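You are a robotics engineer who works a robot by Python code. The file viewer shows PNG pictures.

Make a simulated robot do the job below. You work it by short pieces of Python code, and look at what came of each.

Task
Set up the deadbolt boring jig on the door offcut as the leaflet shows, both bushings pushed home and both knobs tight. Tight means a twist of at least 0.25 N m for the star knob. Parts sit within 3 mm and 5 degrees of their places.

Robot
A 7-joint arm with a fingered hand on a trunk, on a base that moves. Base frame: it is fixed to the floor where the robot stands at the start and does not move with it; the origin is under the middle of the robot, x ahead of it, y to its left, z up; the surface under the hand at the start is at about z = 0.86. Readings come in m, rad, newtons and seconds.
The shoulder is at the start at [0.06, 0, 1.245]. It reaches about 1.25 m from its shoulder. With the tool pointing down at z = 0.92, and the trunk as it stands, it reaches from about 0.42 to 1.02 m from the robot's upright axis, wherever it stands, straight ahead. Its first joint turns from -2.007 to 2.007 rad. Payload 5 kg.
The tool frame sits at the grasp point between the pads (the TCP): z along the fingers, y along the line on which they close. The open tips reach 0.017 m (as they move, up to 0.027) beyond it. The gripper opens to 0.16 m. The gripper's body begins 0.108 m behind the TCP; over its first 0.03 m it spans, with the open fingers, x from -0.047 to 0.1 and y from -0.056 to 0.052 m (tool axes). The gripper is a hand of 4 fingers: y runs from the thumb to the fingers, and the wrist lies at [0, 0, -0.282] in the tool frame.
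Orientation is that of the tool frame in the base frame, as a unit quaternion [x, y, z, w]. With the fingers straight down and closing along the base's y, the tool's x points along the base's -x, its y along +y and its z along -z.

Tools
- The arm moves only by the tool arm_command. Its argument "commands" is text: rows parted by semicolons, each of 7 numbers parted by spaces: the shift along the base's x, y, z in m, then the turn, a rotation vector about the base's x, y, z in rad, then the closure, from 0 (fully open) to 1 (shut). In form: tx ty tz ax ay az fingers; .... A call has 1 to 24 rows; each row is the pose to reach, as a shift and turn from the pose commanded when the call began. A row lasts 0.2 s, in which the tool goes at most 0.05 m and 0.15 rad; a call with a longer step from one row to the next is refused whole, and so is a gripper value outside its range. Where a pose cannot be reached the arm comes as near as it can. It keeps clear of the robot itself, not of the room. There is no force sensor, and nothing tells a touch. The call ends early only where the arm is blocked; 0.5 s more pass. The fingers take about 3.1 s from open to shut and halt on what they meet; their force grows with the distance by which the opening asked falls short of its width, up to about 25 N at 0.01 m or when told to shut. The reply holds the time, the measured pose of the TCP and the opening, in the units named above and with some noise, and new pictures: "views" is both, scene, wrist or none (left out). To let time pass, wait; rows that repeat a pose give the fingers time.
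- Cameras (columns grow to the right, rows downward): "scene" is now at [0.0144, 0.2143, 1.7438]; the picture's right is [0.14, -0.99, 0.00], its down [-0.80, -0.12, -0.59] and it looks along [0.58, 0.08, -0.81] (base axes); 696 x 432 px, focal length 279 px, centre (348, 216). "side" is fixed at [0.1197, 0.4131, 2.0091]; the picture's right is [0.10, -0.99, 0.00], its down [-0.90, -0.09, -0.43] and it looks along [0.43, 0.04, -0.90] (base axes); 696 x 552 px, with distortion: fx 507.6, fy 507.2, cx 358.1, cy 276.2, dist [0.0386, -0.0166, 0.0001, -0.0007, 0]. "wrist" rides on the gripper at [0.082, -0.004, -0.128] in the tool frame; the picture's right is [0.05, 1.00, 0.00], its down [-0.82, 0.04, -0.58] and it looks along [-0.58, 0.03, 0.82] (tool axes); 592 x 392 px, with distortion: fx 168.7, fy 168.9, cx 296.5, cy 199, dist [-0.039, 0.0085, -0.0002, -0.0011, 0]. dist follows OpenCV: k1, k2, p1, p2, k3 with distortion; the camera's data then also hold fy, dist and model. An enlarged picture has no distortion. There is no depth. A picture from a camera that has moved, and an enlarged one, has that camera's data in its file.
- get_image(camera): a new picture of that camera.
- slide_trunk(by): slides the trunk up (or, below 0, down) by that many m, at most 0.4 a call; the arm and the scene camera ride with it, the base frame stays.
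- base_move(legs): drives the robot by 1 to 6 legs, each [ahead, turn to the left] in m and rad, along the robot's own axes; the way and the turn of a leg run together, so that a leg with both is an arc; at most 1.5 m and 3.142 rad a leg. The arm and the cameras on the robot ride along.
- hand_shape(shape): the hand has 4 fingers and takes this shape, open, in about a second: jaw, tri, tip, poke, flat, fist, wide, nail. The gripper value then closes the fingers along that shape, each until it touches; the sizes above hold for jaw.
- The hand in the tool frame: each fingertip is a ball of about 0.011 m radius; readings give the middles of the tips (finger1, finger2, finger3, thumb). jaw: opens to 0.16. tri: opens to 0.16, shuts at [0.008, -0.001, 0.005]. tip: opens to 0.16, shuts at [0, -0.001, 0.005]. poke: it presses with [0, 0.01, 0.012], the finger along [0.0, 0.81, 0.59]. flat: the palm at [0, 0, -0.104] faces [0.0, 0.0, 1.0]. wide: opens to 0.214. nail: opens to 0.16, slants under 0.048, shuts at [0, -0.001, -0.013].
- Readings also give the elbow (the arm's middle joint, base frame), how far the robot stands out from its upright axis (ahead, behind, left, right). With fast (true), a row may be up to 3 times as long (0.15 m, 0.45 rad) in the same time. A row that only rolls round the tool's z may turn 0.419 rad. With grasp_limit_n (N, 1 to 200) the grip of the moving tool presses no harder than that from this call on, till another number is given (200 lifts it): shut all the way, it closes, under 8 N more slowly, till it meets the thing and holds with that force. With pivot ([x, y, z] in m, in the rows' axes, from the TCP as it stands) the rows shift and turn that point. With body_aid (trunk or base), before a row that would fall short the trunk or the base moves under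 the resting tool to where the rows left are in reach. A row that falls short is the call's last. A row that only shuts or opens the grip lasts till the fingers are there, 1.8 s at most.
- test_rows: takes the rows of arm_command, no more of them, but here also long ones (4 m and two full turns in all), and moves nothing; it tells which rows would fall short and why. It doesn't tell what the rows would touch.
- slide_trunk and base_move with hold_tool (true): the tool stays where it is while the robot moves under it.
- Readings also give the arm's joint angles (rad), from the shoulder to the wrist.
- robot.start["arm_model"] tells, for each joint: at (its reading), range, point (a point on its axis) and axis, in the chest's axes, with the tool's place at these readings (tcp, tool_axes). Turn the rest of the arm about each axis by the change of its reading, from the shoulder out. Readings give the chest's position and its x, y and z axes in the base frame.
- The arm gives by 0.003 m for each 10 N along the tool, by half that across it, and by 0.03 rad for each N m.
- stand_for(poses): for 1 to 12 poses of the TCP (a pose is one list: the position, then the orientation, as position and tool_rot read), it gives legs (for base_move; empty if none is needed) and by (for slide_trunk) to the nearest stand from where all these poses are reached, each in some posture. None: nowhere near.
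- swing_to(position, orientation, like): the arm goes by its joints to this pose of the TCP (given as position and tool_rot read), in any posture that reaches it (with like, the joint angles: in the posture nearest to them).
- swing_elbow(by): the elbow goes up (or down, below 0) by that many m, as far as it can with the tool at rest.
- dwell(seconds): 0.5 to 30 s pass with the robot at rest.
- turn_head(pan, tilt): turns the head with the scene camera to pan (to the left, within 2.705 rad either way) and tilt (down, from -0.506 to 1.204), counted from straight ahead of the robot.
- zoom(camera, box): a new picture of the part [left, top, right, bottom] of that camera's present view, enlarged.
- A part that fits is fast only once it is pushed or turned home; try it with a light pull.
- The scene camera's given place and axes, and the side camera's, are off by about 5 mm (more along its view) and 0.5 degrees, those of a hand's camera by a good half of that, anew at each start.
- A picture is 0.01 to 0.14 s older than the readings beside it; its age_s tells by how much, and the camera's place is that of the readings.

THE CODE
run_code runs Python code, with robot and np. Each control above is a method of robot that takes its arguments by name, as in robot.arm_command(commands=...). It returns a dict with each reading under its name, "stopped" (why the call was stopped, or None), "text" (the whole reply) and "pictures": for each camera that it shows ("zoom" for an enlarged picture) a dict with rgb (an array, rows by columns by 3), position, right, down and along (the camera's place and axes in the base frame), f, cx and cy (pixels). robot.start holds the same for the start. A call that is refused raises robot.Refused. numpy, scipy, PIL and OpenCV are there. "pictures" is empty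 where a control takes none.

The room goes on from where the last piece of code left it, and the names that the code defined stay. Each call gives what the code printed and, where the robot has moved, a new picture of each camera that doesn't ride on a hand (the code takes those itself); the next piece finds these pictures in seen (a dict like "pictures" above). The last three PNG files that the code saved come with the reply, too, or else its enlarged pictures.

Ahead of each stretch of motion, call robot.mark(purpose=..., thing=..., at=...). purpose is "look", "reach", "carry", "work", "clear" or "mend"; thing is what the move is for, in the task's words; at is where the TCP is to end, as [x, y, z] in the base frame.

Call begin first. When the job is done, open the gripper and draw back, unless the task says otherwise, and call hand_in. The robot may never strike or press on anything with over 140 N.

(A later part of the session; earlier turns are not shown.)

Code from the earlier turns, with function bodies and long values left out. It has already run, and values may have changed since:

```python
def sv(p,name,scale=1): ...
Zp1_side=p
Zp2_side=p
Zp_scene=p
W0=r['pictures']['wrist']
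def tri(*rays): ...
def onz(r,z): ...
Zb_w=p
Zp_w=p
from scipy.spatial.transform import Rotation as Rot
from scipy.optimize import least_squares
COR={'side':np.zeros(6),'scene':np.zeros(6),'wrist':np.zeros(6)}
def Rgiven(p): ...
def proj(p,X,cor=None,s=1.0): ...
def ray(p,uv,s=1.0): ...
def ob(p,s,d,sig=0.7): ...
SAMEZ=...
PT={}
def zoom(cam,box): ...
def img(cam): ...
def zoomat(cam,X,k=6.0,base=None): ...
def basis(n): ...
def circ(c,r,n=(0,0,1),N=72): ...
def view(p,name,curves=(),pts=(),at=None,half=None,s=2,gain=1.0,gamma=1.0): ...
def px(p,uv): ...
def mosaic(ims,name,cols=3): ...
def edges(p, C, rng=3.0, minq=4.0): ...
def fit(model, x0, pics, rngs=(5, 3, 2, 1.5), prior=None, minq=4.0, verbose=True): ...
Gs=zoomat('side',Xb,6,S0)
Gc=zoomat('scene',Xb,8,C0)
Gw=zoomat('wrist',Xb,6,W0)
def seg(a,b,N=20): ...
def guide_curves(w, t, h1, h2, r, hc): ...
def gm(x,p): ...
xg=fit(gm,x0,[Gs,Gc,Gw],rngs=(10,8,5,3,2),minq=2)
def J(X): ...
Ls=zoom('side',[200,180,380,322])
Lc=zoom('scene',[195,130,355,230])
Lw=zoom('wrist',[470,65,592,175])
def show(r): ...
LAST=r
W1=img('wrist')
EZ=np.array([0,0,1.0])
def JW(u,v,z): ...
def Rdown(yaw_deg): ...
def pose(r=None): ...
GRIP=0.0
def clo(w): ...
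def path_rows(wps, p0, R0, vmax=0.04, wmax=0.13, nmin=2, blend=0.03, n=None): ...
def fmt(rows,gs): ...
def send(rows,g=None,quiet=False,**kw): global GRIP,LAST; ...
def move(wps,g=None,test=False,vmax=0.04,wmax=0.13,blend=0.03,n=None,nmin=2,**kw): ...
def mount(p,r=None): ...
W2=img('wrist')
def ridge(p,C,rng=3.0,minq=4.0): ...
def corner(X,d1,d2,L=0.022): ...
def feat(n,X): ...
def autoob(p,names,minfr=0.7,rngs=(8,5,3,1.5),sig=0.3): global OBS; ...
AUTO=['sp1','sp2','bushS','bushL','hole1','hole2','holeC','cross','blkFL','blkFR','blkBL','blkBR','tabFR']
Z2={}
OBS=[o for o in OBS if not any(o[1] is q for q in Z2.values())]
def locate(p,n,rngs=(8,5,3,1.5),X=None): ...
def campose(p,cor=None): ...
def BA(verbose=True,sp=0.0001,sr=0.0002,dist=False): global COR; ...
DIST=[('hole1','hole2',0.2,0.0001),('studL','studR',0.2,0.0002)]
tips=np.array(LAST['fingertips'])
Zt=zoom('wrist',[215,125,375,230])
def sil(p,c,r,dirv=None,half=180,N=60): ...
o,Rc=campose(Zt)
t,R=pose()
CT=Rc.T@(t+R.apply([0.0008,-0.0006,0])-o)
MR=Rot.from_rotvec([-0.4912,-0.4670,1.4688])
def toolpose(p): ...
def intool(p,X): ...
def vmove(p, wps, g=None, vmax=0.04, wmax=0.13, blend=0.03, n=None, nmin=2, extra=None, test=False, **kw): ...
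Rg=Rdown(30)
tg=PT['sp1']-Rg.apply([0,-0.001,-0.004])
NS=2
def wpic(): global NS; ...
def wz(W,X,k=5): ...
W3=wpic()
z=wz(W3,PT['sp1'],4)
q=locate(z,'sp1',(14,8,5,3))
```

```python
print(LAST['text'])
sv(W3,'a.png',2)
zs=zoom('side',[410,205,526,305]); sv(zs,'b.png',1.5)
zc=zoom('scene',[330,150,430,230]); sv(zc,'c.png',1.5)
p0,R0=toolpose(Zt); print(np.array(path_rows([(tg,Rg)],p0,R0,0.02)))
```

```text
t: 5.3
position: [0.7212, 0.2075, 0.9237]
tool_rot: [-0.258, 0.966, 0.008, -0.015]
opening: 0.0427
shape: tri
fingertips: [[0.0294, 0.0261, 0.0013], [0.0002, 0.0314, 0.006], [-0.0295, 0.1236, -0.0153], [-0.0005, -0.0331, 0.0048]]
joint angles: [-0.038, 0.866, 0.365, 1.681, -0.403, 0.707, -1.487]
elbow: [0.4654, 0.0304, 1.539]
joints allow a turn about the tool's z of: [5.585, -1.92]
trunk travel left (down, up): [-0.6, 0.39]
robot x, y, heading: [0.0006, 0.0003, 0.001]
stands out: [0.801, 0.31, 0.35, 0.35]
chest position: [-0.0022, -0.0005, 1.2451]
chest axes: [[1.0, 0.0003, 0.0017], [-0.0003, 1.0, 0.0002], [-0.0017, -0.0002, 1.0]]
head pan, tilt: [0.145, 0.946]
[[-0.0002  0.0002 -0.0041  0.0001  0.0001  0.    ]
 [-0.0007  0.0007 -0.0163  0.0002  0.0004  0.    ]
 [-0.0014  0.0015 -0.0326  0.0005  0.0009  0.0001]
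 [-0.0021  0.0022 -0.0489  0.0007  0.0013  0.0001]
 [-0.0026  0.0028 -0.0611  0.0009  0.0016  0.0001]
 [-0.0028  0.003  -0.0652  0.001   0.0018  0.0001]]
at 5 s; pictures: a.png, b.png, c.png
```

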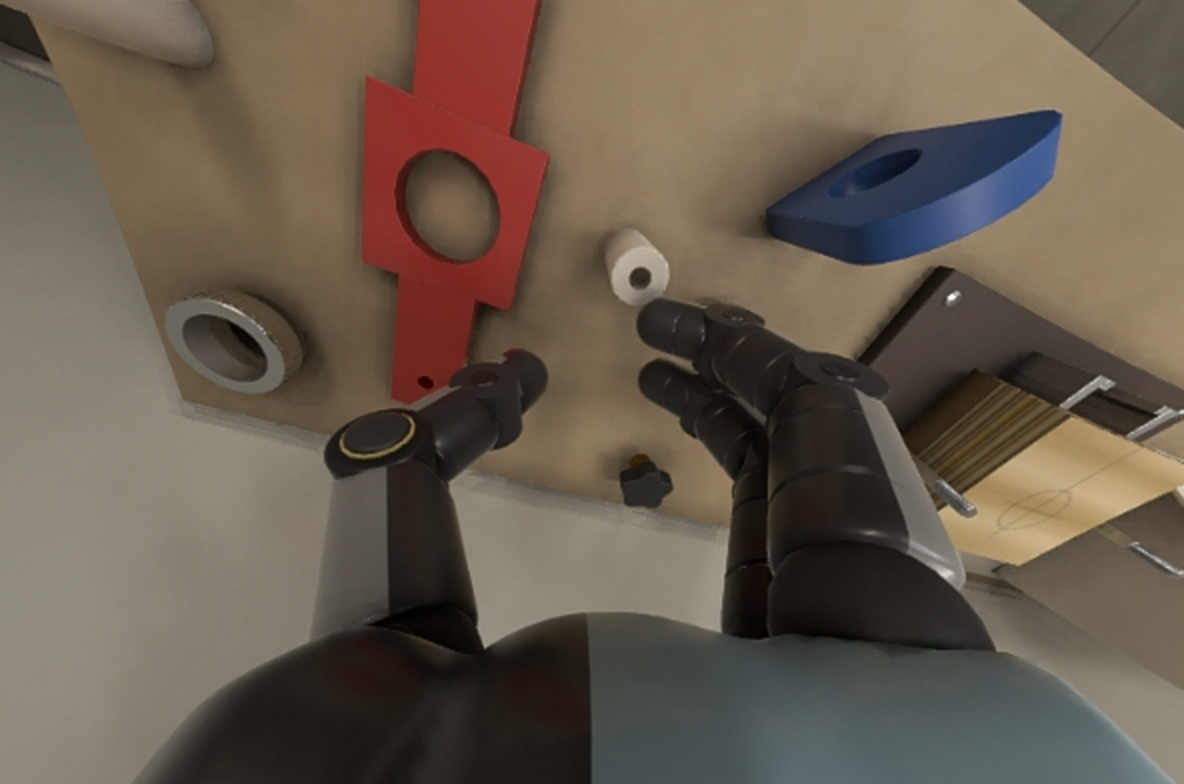

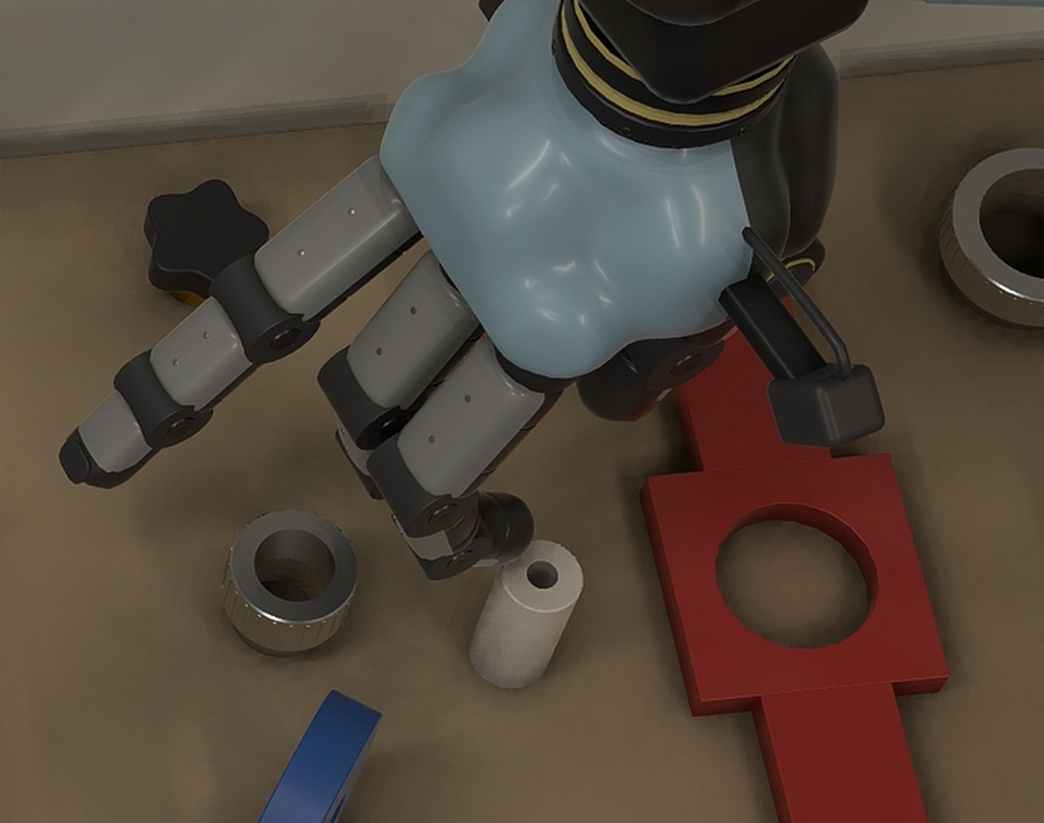

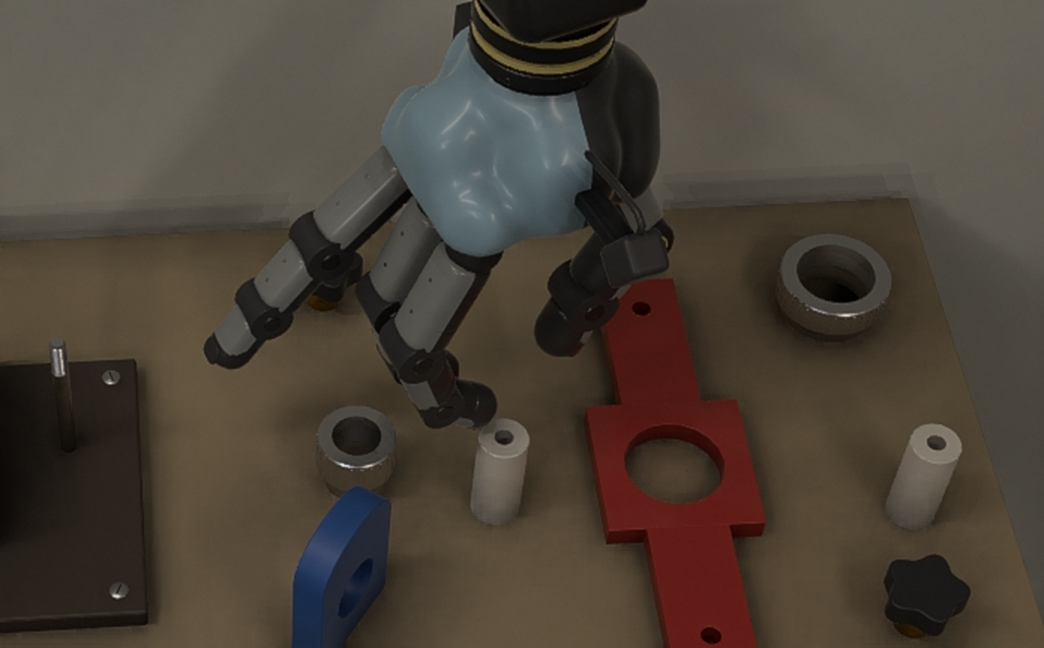

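```python
X,e=tri(ray(zs,(542,574),1.5),ray(zc,(504,437),1.5),ray(W3,(640,277),2)); print(X,e)
PT['sp1_old']=PT['sp1'].copy()
OBS=[(('sp1_old',)+o[1:]) if o[0]=='sp1' else o for o in OBS]; SAMEZ[4]=['sp1_old','sp2']
PT['sp1']=np.array([X[0],X[1],PT['sp1_old'][2]])
robot.mark(purpose='mend',thing='spacer',at=[0.722,0.203,0.94])
r=send([[0,0,0.008,0,0,0],[0,0,0.018,0,0,0],[0,0,0.027,0,0,0],[0,0,0.031,0,0,0]])
W4=wpic(); z=wz(W4,PT['sp1'],4); q=locate(z,'sp1',(14,8,5,3)); print(q[1:],intool(z,q[2]),toolpose(z)[0])
view(z,'a.png',feat('sp1',q[2]),s=2,gamma=0.7)
```

```text
[0.6736 0.198  0.9134] [0.0006723473838711349, 0.000434441713666804, 0.0010984274929996879]
{'t': 6.7, 'stopped': None, 'position': [0.7242, 0.2052, 0.9397], 'tool_rot': [-0.258, 0.966, 0.0, 0.0], 'opening': 0.0419, 'joint angles': [-0.044, 0.822, 0.354, 1.714, -0.415, 0.679, -1.471]}
tips [[0.0297, 0.0324, 0.0063], [0.0002, 0.0314, 0.006], [-0.0295, 0.1236, -0.0153], [-0.0005, -0.0331, 0.0048]] chest [-0.0015, -0.0002, 1.2449]
(np.float64(0.10909090909090909), array([0.6755, 0.2007, 0.9134]), array([ 0.0133, -0.0024])) [0.0421 0.0215 0.0258] [0.7227 0.2032 0.9392]
at 7 s; pictures: scene, side, a.png
```

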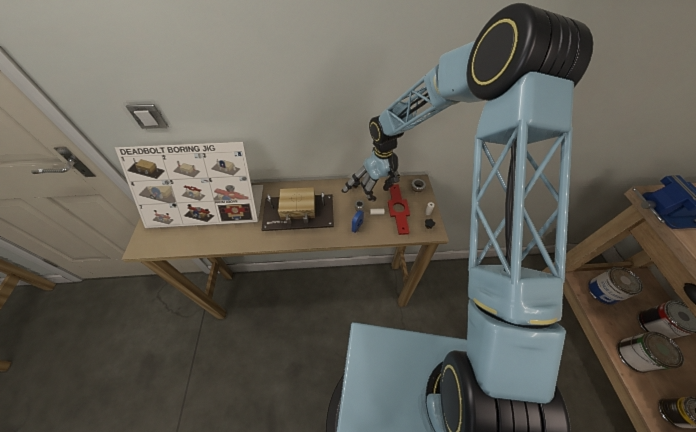

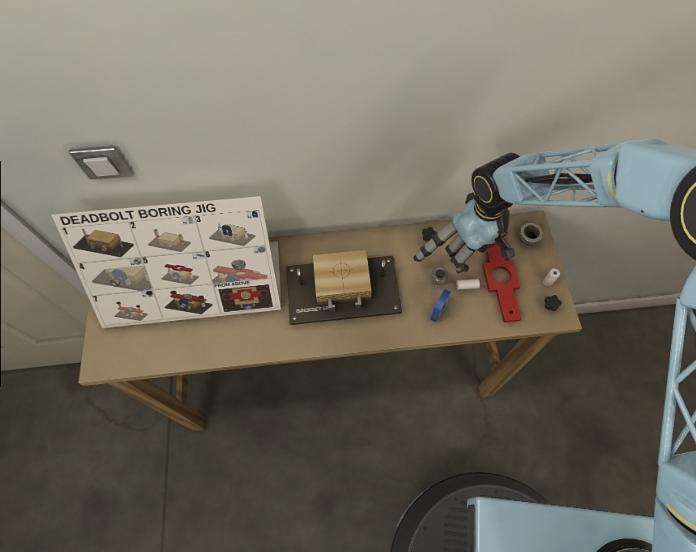

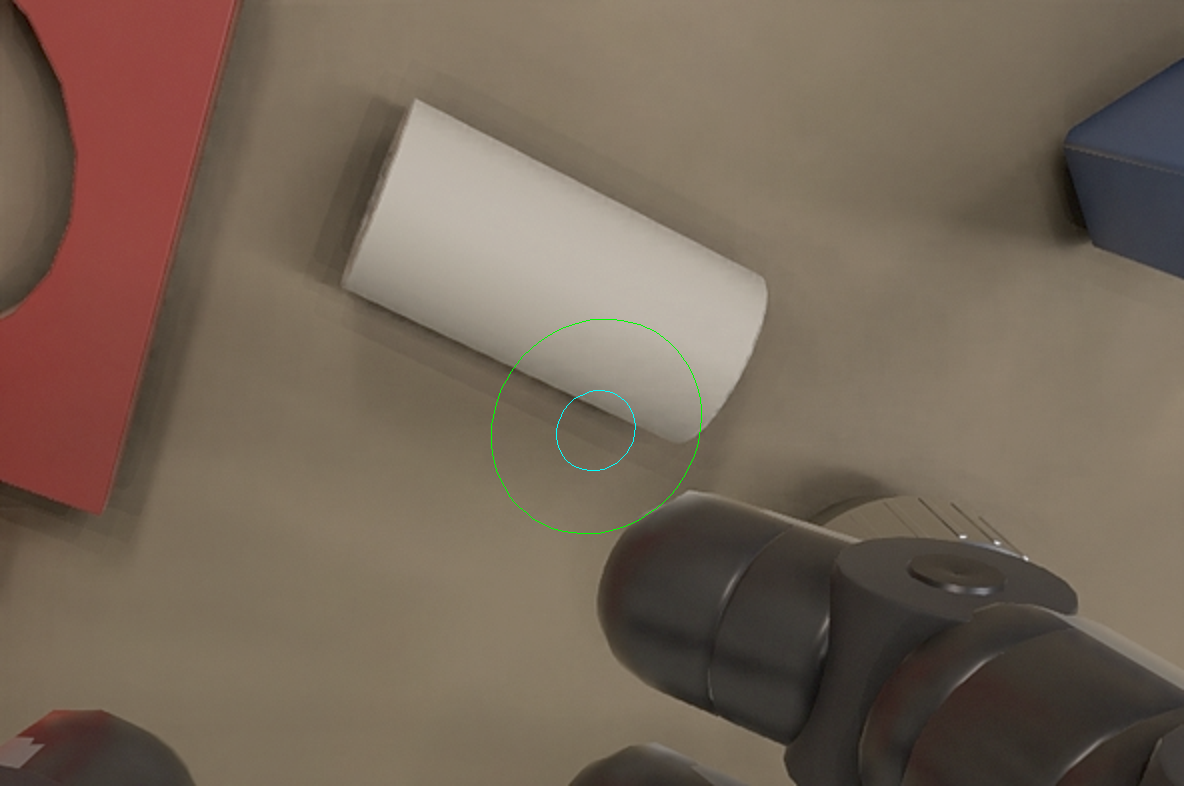

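```python
ZT=0.860
JO=(PT['studL']+PT['studR'])/2; JO[2]=0; JV=PT['studL']-PT['studR']; JV[2]=0; JV/=np.linalg.norm(JV); JU=np.cross(JV,[0,0,1])
def cyl_sil(p,c,a,r,L):
    o,_=campose(p); a=a/np.linalg.norm(a); d=c-o; d=d-a*(d@a); D=np.linalg.norm(d); n=d/D; b=np.cross(a,n)
    out=[]
    for sg in(1,-1):
        off=-n*r*r/D+sg*b*r*np.sqrt(1-r*r/D/D); out.append(seg(c+off-a*(L/2-.001),c+off+a*(L/2-.001),30))
    return out
def cap(p,c,a,r):
    # rim of an end face with outward normal a: whole if facing the camera, else the near half
    o,_=campose(p); a=a/np.linalg.norm(a); d=o-c
    if d@a>0: return circ(c,r,a)
    e=d-a*(d@a); e/=np.linalg.norm(e); b=np.cross(a,e); th=np.radians(np.linspace(-75,75,73)); return c+r*(np.outer(np.cos(th),e)+np.outer(np.sin(th),b))
def cylm(p,c,a,r=0.012,L=0.054): return cyl_sil(p,c,a,r,L)+[cap(p,c+a*L/2,a,r),cap(p,c-a*L/2,-a,r)]
S0=img('side'); C0=img('scene')
X0=onz(ray(z,(555,265),2),ZT+0.012); print(X0)
zs=zoomat('side',X0,6,S0); zc=zoomat('scene',X0,6,C0)
m=lambda x,p:cylm(p,np.array([x[0],x[1],ZT+0.012]),np.array([np.cos(x[2]),np.sin(x[2]),0]))
res=[]
for p in (z,zs,zc): res.append(fit(m,[X0[0],X0[1],np.radians(95)],[p],rngs=(14,8,5,3,2)))
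mosaic([view(p,None,m(x,p),at=X0,half=h,s=250/h) for p,x,h in zip((z,zs,zc),res,(160,120,80))],'a.png')
print([ (J(np.r_[x[:2],0]),np.degrees(x[2])) for x in res])
import time; time.sleep(1); z2=wz(img('wrist')|{'stop':W4['stop']},PT['sp1'],4); fit(m,res[0],[z2],rngs=(14,8,5,3,2))
```

```text
[0.6669 0.1942 0.872 ]
fit [0.6689 0.1942 1.7355] n 136 med 0.21
fit [0.6683 0.1975 1.7341] n 135 med 0.13
fit [0.6687 0.1974 1.7368] n 173 med 0.34
[(array([-0.0455, -0.3088,  0.    ]), np.float64(99.43870192845118)), (array([-0.0453, -0.3055,  0.    ]), np.float64(99.35785419868581)), (array([-0.045 , -0.3057,  0.    ]), np.float64(99.51319622448877))]
fit [0.6689 0.1942 1.7356] n 135 med 0.21
at 7 s; pictures: a.png
```

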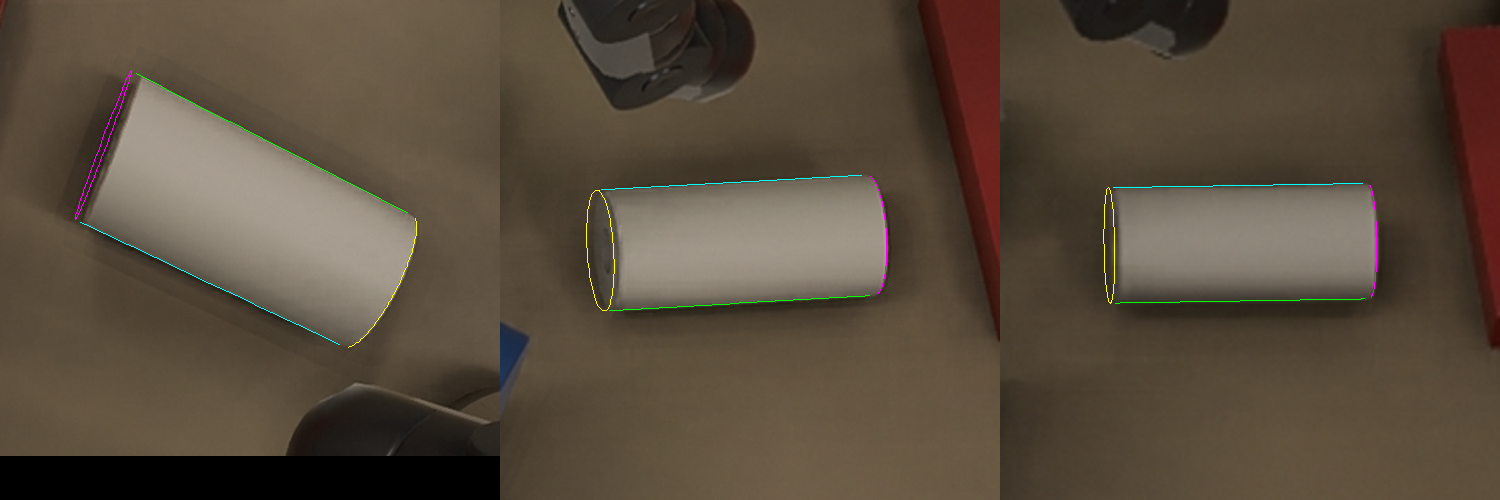

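```python
LIE=np.array([0.6687,0.1962,ZT+0.012]); LAZ=np.radians(99.43)
t,R=toolpose(W4)
hs=zoomat('side',t+[0,0.03,0.06],6,S0); hc=zoomat('scene',t+[0,0.03,0.06],8,C0)
sv(hs,'a.png',1.6); sv(hc,'b.png',1.8); sv(W4,'c.png',2)
```

```text
at 7 s; pictures: a.png, b.png, c.png
```

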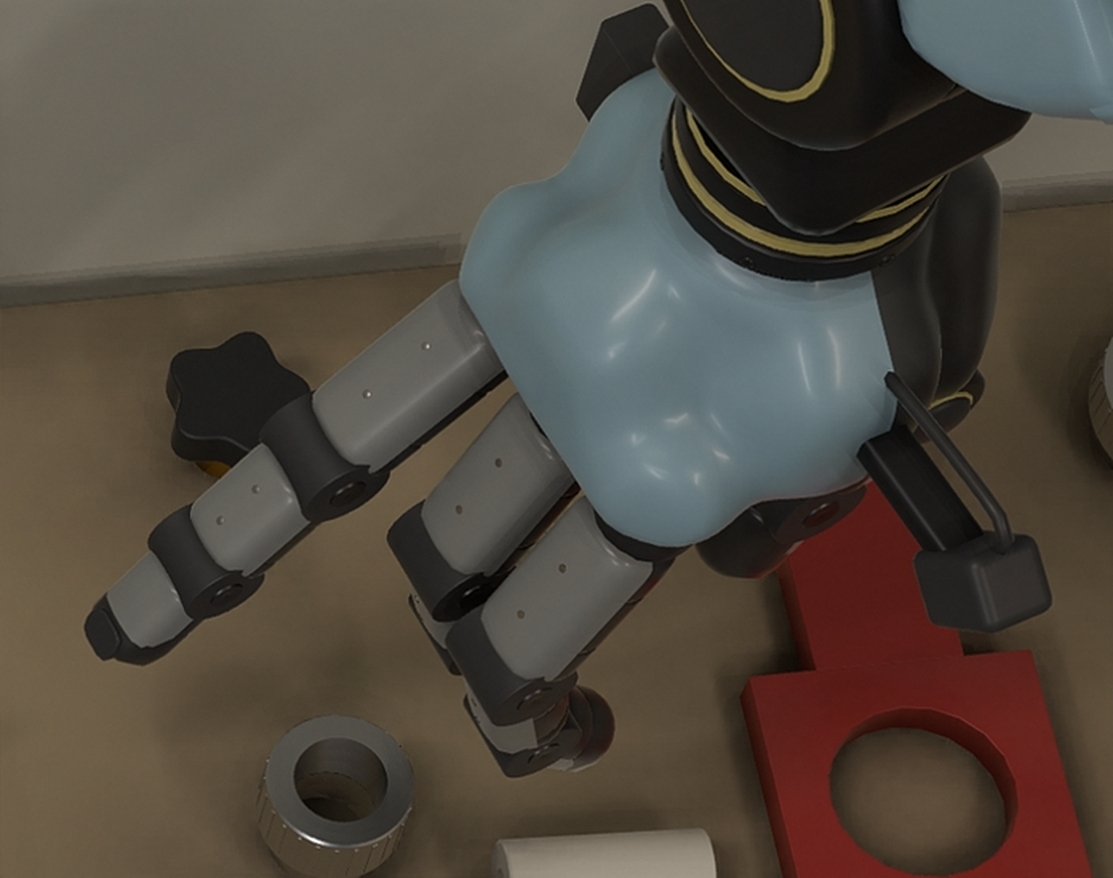

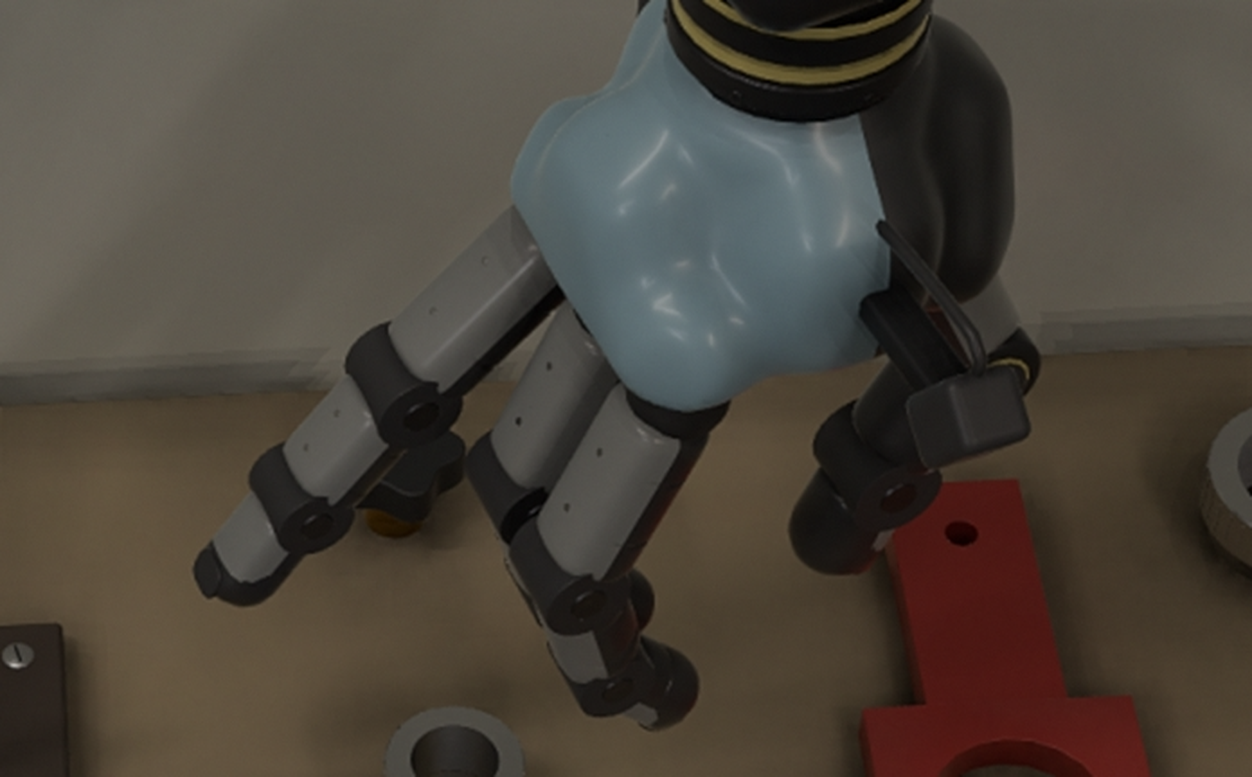

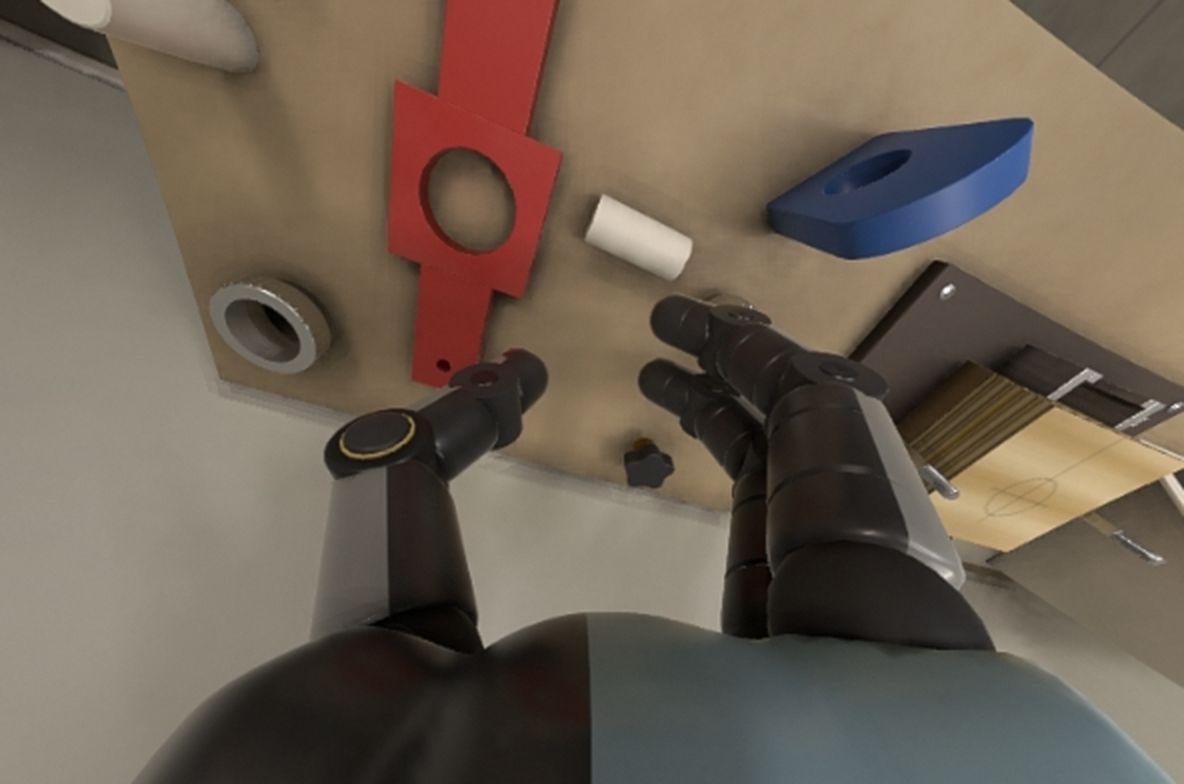

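```python
for nm,a,b,c in [('f1 PIP',(535,700),(587,603),(838,371)),('f1 DIP',(544,757),(617,692),(738,317)),('f3 PIP',(348,491),(422,414),None),('f3 DIP',(226,596),(317,524),None),('th DIP',(820,513),(899,494),(486,377)),('cam corner',(1050,600),(1028,430),None),('cam corner2',(930,625),(925,468),None)]:
    rs=[ray(hs,a,1.6),ray(hc,b,1.8)]+([ray(W4,c,2)] if c else [])
    X,e=tri(*rs); print(nm,intool(W4,X),np.round(np.array(e)*1000,1))
def onplane(r,W,ax,val):
    t,R=toolpose(W); o=R.inv().apply(r[0]-t); d=R.inv().apply(r[1]); return o+d*(val-o[ax])/d[ax]
print('thumb MCP',onplane(ray(W4,(377,436),2),W4,0,0.016),onplane(ray(hs,(948,403),1.6),W4,0,0.016))
for uv in [(578,100),(603,18),(655,5)]:
    for y in (0.0,0.015,0.025): print(uv,onplane(ray(hs,uv,1.6),W4,1,y))
hs2=zoomat('side',t+[0,0.0,0.2],4,S0); hc2=zoomat('scene',t+[0,0.0,0.2],5,C0)
def TW(W,P): t,R=toolpose(W); return t+R.apply(P)
ax=[TW(W4,seg([0,0,0],[0,0,-0.282])),TW(W4,circ([0,0,-0.282],0.07)),TW(W4,seg([0,0,-0.16],[-0.1,0,-0.16]))]
view(hs2,'a.png',ax,s=1.5,gamma=0.7); view(hc2,'b.png',ax,s=1.5,gamma=0.7)
```

```text
f1 PIP [ 0.0414  0.0615 -0.0526] [0.5 1.  0.6]
f1 DIP [ 0.04    0.0497 -0.011 ] [1.  0.8 0.3]
f3 PIP [-0.0187  0.0813 -0.0689] [0.4 0.4]
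f3 DIP [-0.0179  0.1098 -0.0402] [0.7 0.7]
th DIP [ 0.0132 -0.0426 -0.0195] [0.8 1.2 1.3]
cam corner [ 0.1017 -0.0117 -0.1478] [0.2 0.2]
cam corner2 [ 0.0902  0.0057 -0.1302] [0.5 0.5]
thumb MCP [ 0.016  -0.0647 -0.0558] [ 0.016  -0.0641 -0.0616]
(578, 100) [-0.07    0.     -0.1131]
(578, 100) [-0.0549  0.015  -0.1427]
(578, 100) [-0.0448  0.025  -0.1624]
(603, 18) [-0.0708  0.     -0.1453]
(603, 18) [-0.0556  0.015  -0.1739]
(603, 18) [-0.0455  0.025  -0.1929]
(655, 5) [-0.0566  0.     -0.1688]
(655, 5) [-0.0418  0.015  -0.1966]
(655, 5) [-0.032   0.025  -0.2152]
at 7 s; pictures: a.png, b.png
```

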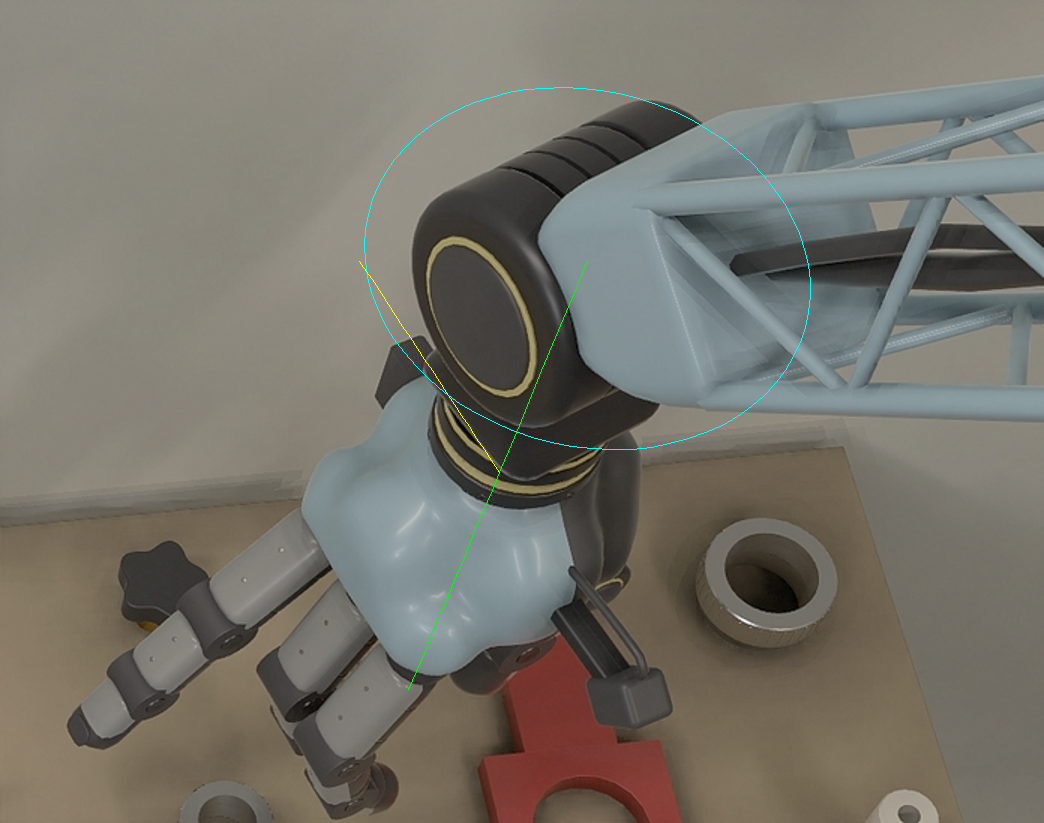

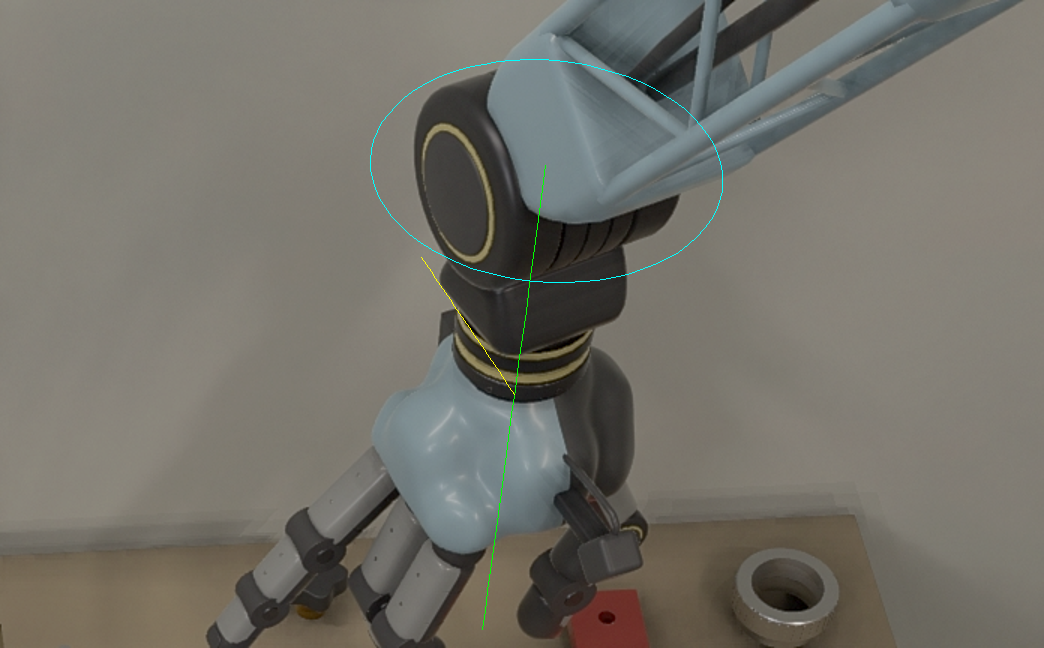

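```python
for a,b in [((391,345),(442,313)),((376,400),(440,342))]:
    X,e=tri(ray(hs2,a,1.5),ray(hc2,b,1.5)); print('back box',intool(W4,X),np.round(np.array(e)*1000,1))
def chain(pts,rs,n=5):
    out=[]
    for i in range(len(pts)-1):
        for a in np.linspace(0,1,n,endpoint=(i==len(pts)-2)): out.append(np.r_[np.array(pts[i])*(1-a)+np.array(pts[i+1])*a,rs[i]*(1-a)+rs[i+1]*a])
    return out
def hand(w,shape='tri'):
    S=[];L=[]
    def add(nm,c): S.extend(c); L.extend([nm]*len(c))
    yt=w/2+0.0105; dw=w-0.042
    for i,x in enumerate((0.03,0,-0.03)):
        spare=(shape=='tri' and i==2) or (shape in('tip','nail') and i!=1)
        P=[(x,0.124,-0.015),(x,0.110,-0.040),(x,0.0813,-0.069),(x,0.033,-0.11)] if spare else [(x,yt,0.006),(x,yt+0.018-0.12*dw,-0.011-0.06*dw),(x,0.0615+0.15*dw,-0.0526-0.1*dw),(x,0.033,-0.11)]
        add('f%d'%(i+1),chain(P,[0.0112,0.0135,0.015,0.015]))
    add('th',chain([(0,-yt-0.002,0.0045),(0,-yt-0.0115+0.08*dw,-0.0195),(0,-0.0645-0.12*dw,-0.058),(0,-0.04,-0.11)],[0.0122,0.015,0.017,0.017]))
    add('palm',[np.r_[x,y,z,0.018] for x in np.linspace(-0.03,0.03,4) for y in np.linspace(-0.038,0.034,5) for z in(-0.124,-0.149)])
    add('cam',chain([(0.05,-0.004,-0.135),(0.088,-0.004,-0.135)],[0.012,0.019]))
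    add('back',[np.r_[-0.055,y,z,0.014] for y in(-0.005,0.005) for z in(-0.13,-0.16)])
    add('wrist',chain([(0,0,-0.18),(0,0,-0.22),(0,0,-0.282)],[0.034,0.05,0.068],3))
    return np.array(S),np.array(L)
def sbox(c,h,R=None):
    c=np.array(c,float);h=np.array(h,float);R=np.eye(3) if R is None else R
    def f(P):
        q=abs((P-c)@R)-h; return np.linalg.norm(np.maximum(q,0),axis=1)+np.minimum(q.max(1),0)
    return f
def scyl(c,r,z0,z1):
    def f(P):
        q=np.c_[np.linalg.norm(P[:,:2]-np.array(c[:2]),axis=1)-r,abs(P[:,2]-(z0+z1)/2)-(z1-z0)/2]; return np.linalg.norm(np.maximum(q,0),axis=1)+np.minimum(q.max(1),0)
    return f
RJ=np.c_[JU,JV,EZ]
def jbox(u0,u1,v0,v1,z0,z1): return sbox(JW((u0+u1)/2,(v0+v1)/2,(z0+z1)/2),[(u1-u0)/2,(v1-v0)/2,(z1-z0)/2],RJ)
for k in sorted(PT): print(k,J(PT[k]))
xg=fit(gm,xg+np.r_[-0.003,0,0,0,0,0,0,0,0],[Gs,Gc,Gw],rngs=(8,5,3,2),minq=2)
PT['knob1']=tri(ray(Zp1_side,(306,88),1.5),ray(Zp_scene,(161,92),1.5),ray(Zp_w,(934,623),2))[0]
PT['knob2']=tri(ray(Zp2_side,(709,616),1.5),ray(Zp_scene,(831,456),1.5),ray(Zp_w,(281,224),2))[0]
ZP=ZT+0.012; ZB=PT['cross'][2]; print(PT['knob1'],PT['knob2'],ZB)
lt=J(tri(ray(Ls,(351,94),1.5),ray(Lc,(314,78),1.5))[0]); lb=J(tri(ray(Ls,(468,751),1.5),ray(Lc,(410,596),1.5))[0]); print(lt,lb)
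dl=(lt-lb)*[1,0,1]; Ll=np.linalg.norm(dl); dl/=Ll; el=dl[0]*JU+dl[2]*EZ; nl=np.cross(JV,el)
bd=PT['hole1']-PT['hole2']; bd/=np.linalg.norm(bd); RB=np.c_[bd,np.cross(EZ,bd),EZ]; bc=PT['holeC']-[0,0,0.006]
ENV={'table':jbox(-0.187,0.151,-0.556,0.61,ZT-0.03,ZT),'wall':jbox(0.155,0.5,-2,2,0,3),'plate':jbox(-0.098,0.053,-0.133,0.133,ZT,ZP),
 'block':jbox(-0.06,0.05,-0.065,0.065,ZP,ZB),'posts':jbox(-0.083,-0.06,-0.0385,0.0385,ZP,PT['pLfo'][2]),
 'studL':scyl(PT['studL'],0.004,ZP,PT['studL'][2]),'studR':scyl(PT['studR'],0.004,ZP,PT['studR'][2]),
 'leaflet':sbox(JW((lt[0]+lb[0])/2,0.1545+0.22,(lt[2]+lb[2])/2)+0.002*np.cross(el,JV)*np.sign(np.cross(el,JV)@JU),[Ll/2,0.22,0.003],np.c_[el,JV,np.cross(el,JV)]),
 'guide':sbox([xg[0],xg[1],ZT+0.043],[0.03,0.008,0.043],Rot.from_euler('z',xg[2]).as_matrix()),
 'bushS':scyl(PT['bushS'],0.02,ZT,PT['bushS'][2]),'bushL':scyl(PT['bushL'],0.03,ZT,PT['bushL'][2]),'sp2':scyl(PT['sp2'],0.012,ZT,PT['sp2'][2]),
 'knob1':scyl(PT['knob1'],0.021,ZT,PT['knob1'][2]),'knob2':scyl(PT['knob2'],0.021,ZT,PT['knob2'][2]),
 'bridgeA':sbox(bc,[0.12,0.019,0.006],RB),'bridgeB':sbox(bc,[0.04,0.039,0.006],RB)}
def clear(t,R,w,shape='tri',skip=(),top=4,pr=True):
    S,L=hand(w,shape); P=t+R.apply(S[:,:3]); out=[]
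    for k,f in ENV.items():
        if k in skip: continue
        d=f(P)-S[:,3]
        for l in set(L): out.append((round(float(d[L==l].min())*1000,1),k,str(l)))
    out.sort()
    if pr: print(out[:top])
    return out
def Rax(y,z):
    y=np.array(y,float);z=np.array(z,float);z/=np.linalg.norm(z);y=y-z*(y@z);y/=np.linalg.norm(y); return Rot.from_matrix(np.c_[np.cross(y,z),y,z])
la=np.array([np.cos(LAZ),np.sin(LAZ),0]); ln=np.cross(la,EZ)  # ln points to the wall
for nm,y in(('A',-ln),('B',ln)):
  for shape in('tri','tip'):
    for tau in(-30,-15,0,15,30,35):  # >0: body leans right
      for s in ((-0.016,0) if tau>0 else (0.016,0)):
        zt=-EZ*np.cos(np.radians(tau))+la*np.sin(np.radians(tau)); R=Rax(y,zt); t=LIE+s*la+[0,0,0.001]-R.apply([0,-0.001,0.005])
        o=[q for q in clear(t,R,0.04,shape,pr=False) if not(q[1]=='table' and q[2] in('f2','th'))]
        if o[0][0]>-0.5: print(nm,shape,tau,s,o[:3])
```

```text
back box [-0.0653  0.0055 -0.1558] [0.3 0.3]
back box [-0.0481  0.0175 -0.1541] [3.7 3.7]
blkBL [0.0497 0.0648 0.9255]
blkBR [ 0.0495 -0.0642  0.9255]
blkFL [-0.0592  0.0651  0.9255]
blkFR [-0.0594 -0.0643  0.9256]
bushL [ 0.0737 -0.4931  0.8881]
bushS [-0.0203 -0.2387  0.8957]
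cross [0.0001 0.0001 0.9257]
hole1 [ 0.0701 -0.3944  0.8726]
hole2 [-0.1299 -0.3937  0.8726]
holeC [-0.0299 -0.3941  0.8726]
mid [-0.0593  0.0002  0.9256]
pLbo [-0.0605  0.0382  0.9057]
pLfo [-0.0824  0.0383  0.9057]
pLli [-0.0776  0.0243  0.9057]
pRbo [-0.061  -0.038   0.9057]
pRfo [-0.0826 -0.0378  0.9057]
pRli [-0.0775 -0.0239  0.9057]
scrBR [ 0.0421 -0.1218  0.8734]
scrFL [-0.0867  0.1221  0.8735]
scrFR [-0.0869 -0.1217  0.8734]
sp1 [-0.0401 -0.3061  0.9134]
sp1_old [ 0.0087 -0.3125  0.9134]
sp2 [-0.0568 -0.5068  0.9134]
studL [-0.      0.1     0.9514]
studR [-0.     -0.1     0.9514]
tabBR [ 0.1489 -0.554   0.8604]
tabFR [-0.1853 -0.5542  0.8604]
fit [ 0.5939  0.265  -0.4172  0.0592  0.0155  0.0646  0.0204  0.0154  0.0359] n 645 med 0.32
[0.7932 0.2972 0.8892] [ 0.6327 -0.0021  0.8913] 0.9256619619549229
[0.0915 0.1542 1.1256] [-0.0592  0.1544  0.8668]
A tri -15 0 [(0.9, 'guide', 'f3'), (8.6, 'table', 'f1'), (12.0, 'bridgeB', 'f1')]
A tri 0 0.016 [(0.8, 'table', 'f1'), (12.2, 'guide', 'f3'), (21.7, 'bushS', 'th')]
A tri 0 0 [(0.8, 'table', 'f1'), (10.2, 'bridgeB', 'f1'), (21.8, 'table', 'f3')]
A tip -15 0 [(0.9, 'guide', 'f3'), (13.4, 'table', 'f3'), (21.7, 'guide', 'f2')]
A tip 0 0.016 [(12.2, 'guide', 'f3'), (21.7, 'bushS', 'th'), (21.8, 'table', 'f1')]
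A tip 0 0 [(21.8, 'table', 'f1'), (21.8, 'table', 'f3'), (23.1, 'guide', 'f3')]
A tip 15 -0.016 [(13.4, 'table', 'f1'), (16.5, 'bridgeB', 'th'), (22.5, 'bridgeA', 'f1')]
A tip 15 0 [(13.4, 'table', 'f1'), (28.9, 'table', 'f3'), (31.2, 'bridgeB', 'th')]
A tip 30 -0.016 [(4.1, 'table', 'f1'), (12.6, 'bridgeB', 'th'), (13.0, 'bridgeA', 'f1')]
A tip 30 0 [(4.1, 'table', 'f1'), (22.3, 'bridgeA', 'f1'), (25.4, 'bridgeB', 'th')]
A tip 35 -0.016 [(1.0, 'table', 'f1'), (9.3, 'bridgeA', 'f1'), (10.9, 'bridgeB', 'th')]
A tip 35 0 [(1.0, 'table', 'f1'), (17.8, 'bridgeA', 'f1'), (23.1, 'bridgeB', 'th')]
B tri 0 0 [(0.8, 'table', 'f1'), (9.3, 'bushS', 'f1'), (21.8, 'table', 'f3')]
B tri 15 -0.016 [(6.1, 'bridgeA', 'f3'), (8.6, 'table', 'f1'), (13.4, 'table', 'f3')]
B tri 15 0 [(8.6, 'table', 'f1'), (10.1, 'bushS', 'f1'), (13.4, 'table', 'f3')]
B tri 30 0 [(4.1, 'table', 'f3'), (12.5, 'bridgeA', 'f3'), (12.8, 'bushS', 'f1')]
B tri 35 0 [(1.0, 'table', 'f3'), (9.3, 'bridgeA', 'f3'), (14.1, 'bushS', 'f1')]
B tip -15 0.016 [(0.0, 'knob1', 'f1'), (7.0, 'guide', 'th'), (13.4, 'table', 'f1')]
B tip -15 0 [(13.4, 'table', 'f1'), (14.4, 'knob1', 'f1'), (20.5, 'guide', 'th')]
B tip 0 0.016 [(4.5, 'knob1', 'f1'), (21.8, 'table', 'f1'), (21.8, 'table', 'f3')]
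B tip 0 0 [(19.4, 'knob1', 'f1'), (21.8, 'table', 'f1'), (21.8, 'table', 'f3')]
B tip 15 -0.016 [(6.1, 'bridgeA', 'f3'), (13.4, 'table', 'f3'), (16.6, 'bridgeB', 'f2')]
B tip 15 0 [(13.4, 'table', 'f3'), (19.6, 'bridgeA', 'f3'), (26.7, 'knob1', 'f1')]
B tip 30 0 [(4.1, 'table', 'f3'), (12.5, 'bridgeA', 'f3'), (26.1, 'bridgeB', 'f2')]
B tip 35 0 [(1.0, 'table', 'f3'), (9.3, 'bridgeA', 'f3'), (24.0, 'bridgeB', 'f2')]
at 7 s; pictures: none, as the robot has not moved
```

```python
def place_pose(stud,zb,theta,leanaz,free):
    # theta: spacer axis in tool = (sin,0,cos); leanaz: jig azimuth of the body's lean
    a=np.radians(leanaz); ld=np.cos(a)*JU+np.sin(a)*JV; th=np.radians(theta)
    z=-EZ*np.cos(th)-ld*abs(np.sin(th)); y=np.cross(EZ,-ld)*np.sign(theta); R=Rax(y,z)
    assert np.allclose(R.apply([np.sin(th),0,np.cos(th)]),-EZ,atol=1e-6)
    return np.r_[stud[:2],zb+free]-R.apply([0,-0.001,0.005]),R
for nm,theta,shape,free in(('B tri',60,'tri',0.030),('B tip',60,'tip',0.030),('A tip',-60,'tip',0.042)):
  for st in('studR','studL'):
    for az in range(135,300,15):
        best=None
        for h in np.arange(0.07,-0.001,-0.005):
            o=clear(*place_pose(PT[st],ZP+h,theta,az,free),0.034,shape,skip=(st,),pr=False)
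            if o[0][0]<3: break
            best=h
        if best is not None and best<0.036: print(nm,st,az,'lowest',round(best*1000),o[:2])
```

```text
B tri studR 255 lowest 20 [(-1.4, 'bushS', 'cam'), (4.2, 'guide', 'palm')]
B tri studR 270 lowest 20 [(2.5, 'bushS', 'cam'), (7.3, 'plate', 'f1')]
B tri studR 285 lowest 15 [(2.3, 'plate', 'f1'), (14.3, 'table', 'f1')]
B tri studL 225 lowest 35 [(-0.6, 'block', 'th'), (18.5, 'posts', 'cam')]
B tip studR 210 lowest 35 [(-1.1, 'block', 'f2'), (1.5, 'posts', 'f1')]
B tip studR 255 lowest 20 [(-1.4, 'bushS', 'cam'), (4.2, 'guide', 'palm')]
B tip studR 270 lowest 20 [(2.5, 'bushS', 'cam'), (22.9, 'block', 'f2')]
B tip studR 285 lowest 0 [(14.8, 'table', 'f1'), (15.0, 'bushS', 'f1')]
B tip studL 225 lowest 35 [(-0.6, 'block', 'th'), (18.5, 'posts', 'cam')]
A tip studR 135 lowest 25 [(1.3, 'block', 'th'), (25.0, 'guide', 'f3')]
A tip studR 150 lowest 25 [(-0.1, 'block', 'th'), (14.3, 'guide', 'f3')]
A tip studR 165 lowest 25 [(-1.0, 'block', 'th'), (13.8, 'guide', 'f3')]
A tip studR 180 lowest 30 [(2.8, 'block', 'th'), (16.1, 'bushS', 'f3')]
A tip studR 195 lowest 25 [(-0.8, 'block', 'th'), (11.4, 'bushS', 'f3')]
A tip studR 210 lowest 25 [(1.4, 'block', 'th'), (9.7, 'guide', 'back')]
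A tip studR 225 lowest 30 [(2.1, 'guide', 'back'), (8.1, 'block', 'th')]
A tip studR 240 lowest 30 [(1.8, 'guide', 'back'), (12.9, 'block', 'th')]
A tip studR 255 lowest 5 [(1.1, 'guide', 'palm'), (15.8, 'block', 'th')]
A tip studR 270 lowest 0 [(18.8, 'wall', 'f1'), (18.8, 'wall', 'f3')]
A tip studR 285 lowest 0 [(14.7, 'wall', 'f3'), (15.6, 'block', 'f2')]
A tip studL 240 lowest 30 [(2.1, 'block', 'f3'), (6.8, 'block', 'f2')]
A tip studL 255 lowest 20 [(1.2, 'block', 'f2'), (2.0, 'block', 'f3')]
A tip studL 270 lowest 15 [(0.7, 'block', 'th'), (2.2, 'block', 'f2')]
A tip studL 285 lowest 20 [(1.2, 'block', 'th'), (9.2, 'block', 'back')]
at 7 s; pictures: none, as the robot has not moved
```

```python
tau=np.radians(29); Rp=Rax(-ln,-EZ*np.cos(tau)+la*np.sin(tau)); tp=LIE-0.015*la+[0,0,0.001]-Rp.apply([0,-0.001,0.005])
t0,R0=toolpose(W4); clear(t0,R0,0.16,'tip'); clear(t0,R0,0.1,'tip')
def chk(p0,R0,wps,w0,w1,shape,skip=(),**kw):
    rows=path_rows(wps,p0,R0,**kw); worst=[]
    for i,r in enumerate(rows):
        w=max(w1,w0-0.0103*i) if w1<w0 else min(w1,w0+0.0103*(i+1))
        worst.append(clear(p0+r[:3],Rot.from_rotvec(r[3:])*R0,w,shape,skip,pr=False)[0]+(i,))
    print(len(rows),'rows; least clearance',sorted(worst)[:3]); return rows
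pre=tp+[0,0,0.04]
rows=chk(t0,R0,[((t0+pre)/2+[0,0,0.05],Rot.from_rotvec((Rp*R0.inv()).as_rotvec()*0.55)*R0),(pre,Rp)],0.16,0.046,'tip',wmax=0.12,blend=0.1)
tq,Rq=place_pose(PT['studR'],PT['studR'][2]+0.012,-61,270,0.041)
print((Rq*Rp.inv()).as_rotvec(),np.degrees((Rq*Rp.inv()).magnitude()))
def rel(t,R): return np.r_[t-t0,(R*R0.inv()).as_rotvec()]
Rmid=Rdown(10)
tq2,_=place_pose(PT['studR'],ZP,-61,270,0.041)
seq=[rel(pre,Rp),rel(tp,Rp),rel(tp+[0,0,0.08],Rp),rel((tp+tq)/2+[0,0,0.1],Rax(JV,-EZ*0.8+JV*0.3+JU*0.1)),rel(tq,Rq),rel(tq2,Rq)]
print(robot.test_rows(commands=fmt(seq,[GRIP]*len(seq)))['text'])
```

```text
[(25.5, 'guide', 'f1'), (26.3, 'bushS', 'f2'), (43.9, 'guide', 'f2'), (49.9, 'bridgeA', 'th')]
[(25.5, 'guide', 'f1'), (26.3, 'bushS', 'f2'), (49.5, 'guide', 'f2'), (50.1, 'bridgeA', 'th')]
13 rows; least clearance [(13.2, 'guide', 'f1', 2), (14.1, 'guide', 'f1', 1), (20.1, 'guide', 'f1', 3)]
[-0.4124  2.1585 -2.1969] 178.03883666666562
every row is in reach
fingertips at the last pose, as now bent (base frame): [[0.698, 0.432, 0.939], [0.7, 0.417, 0.913], [0.798, 0.405, 0.897], [0.638, 0.402, 0.914]]
at 7 s; pictures: scene, side
```

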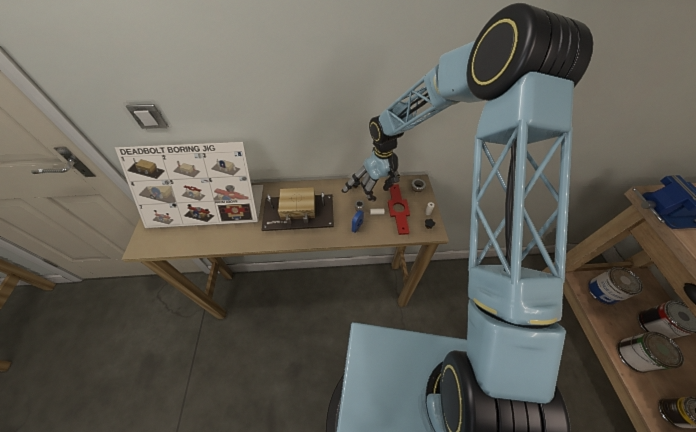

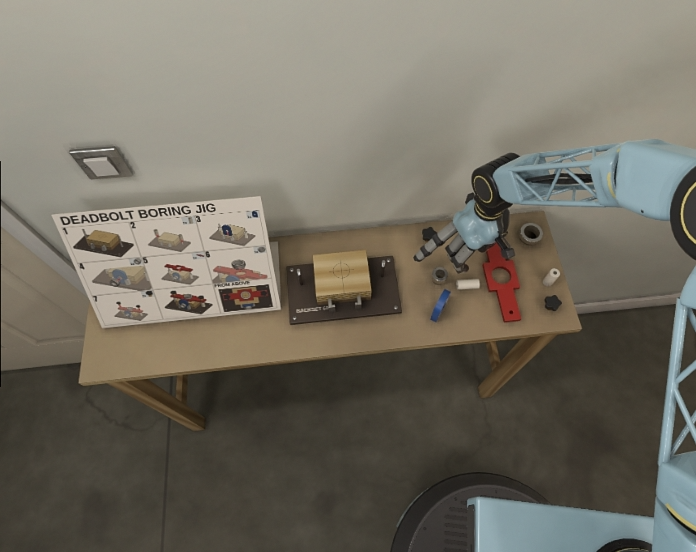

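```python
robot.mark(purpose='mend',thing='fallen spacer',at=tp.tolist())
r=robot.hand_shape(shape='tip'); LAST=r; GRIP=0.0; show(r)
wps=[(t0*0.7+pre*0.3+[0,0,0.055],Rot.from_rotvec((Rp*R0.inv()).as_rotvec()*0.3)*R0),(t0*0.1+pre*0.9+[0,0,0.05],Rot.from_rotvec((Rp*R0.inv()).as_rotvec()*0.85)*R0),(pre,Rp)]
chk(t0,R0,wps,0.16,0.046,'tip',wmax=0.12,blend=0.05)
r=vmove(W4,wps,g=clo(0.046),wmax=0.12,blend=0.05)
W5=wpic(); sv(W5,'a.png',2); print(toolpose(W5)[0]-pre,(toolpose(W5)[1]*Rp.inv()).as_rotvec())
z=wz(W5,LIE,3.5)
m=lambda x,p:cylm(p,np.array([x[0],x[1],x[3]]),np.array([np.cos(x[2]),np.sin(x[2]),0]),L=x[4])
x=fit(m,[LIE[0],LIE[1],LAZ,ZT+0.012,0.052],[z],rngs=(14,8,5,3,2),prior=[.01,.01,.1,.002,.001]); view(z,'b.png',m(x,z),s=2)
```

```text
{'t': 7.6, 'stopped': None, 'position': [0.7245, 0.2052, 0.9395], 'tool_rot': [-0.258, 0.966, 0.0, 0.0], 'opening': 0.1599, 'joint angles': [-0.044, 0.822, 0.354, 1.714, -0.415, 0.681, -1.471]}
tips [[0.0306, 0.1191, -0.0111], [-0.0003, 0.0894, 0.0066], [-0.0295, 0.1236, -0.0153], [0.0001, -0.0883, 0.006]] chest [-0.0012, -0.0002, 1.245]
13 rows; least clearance [(19.9, 'guide', 'f1', 1), (23.2, 'guide', 'f1', 0), (29.1, 'guide', 'f2', 2)]
{'t': 10.7, 'stopped': None, 'position': [0.6698, 0.1827, 0.9182], 'tool_rot': [0.737, -0.628, -0.191, -0.16], 'opening': 0.0457, 'joint angles': [0.632, 1.133, 0.979, 1.873, -0.646, 0.618, -2.749]}
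tips [[0.0298, 0.1241, -0.0142], [0.0004, 0.0329, 0.0067], [-0.0299, 0.1233, -0.0138], [-0.0003, -0.0362, 0.004]] chest [-0.0014, 0.0, 1.2448]
[-0.0002  0.0005  0.0006] [-0.0039  0.0019 -0.0028]
fit [0.6697 0.1965 1.7368 0.8706 0.0526] n 194 med 0.09
at 11 s; pictures: scene, side, a.png, b.png
```

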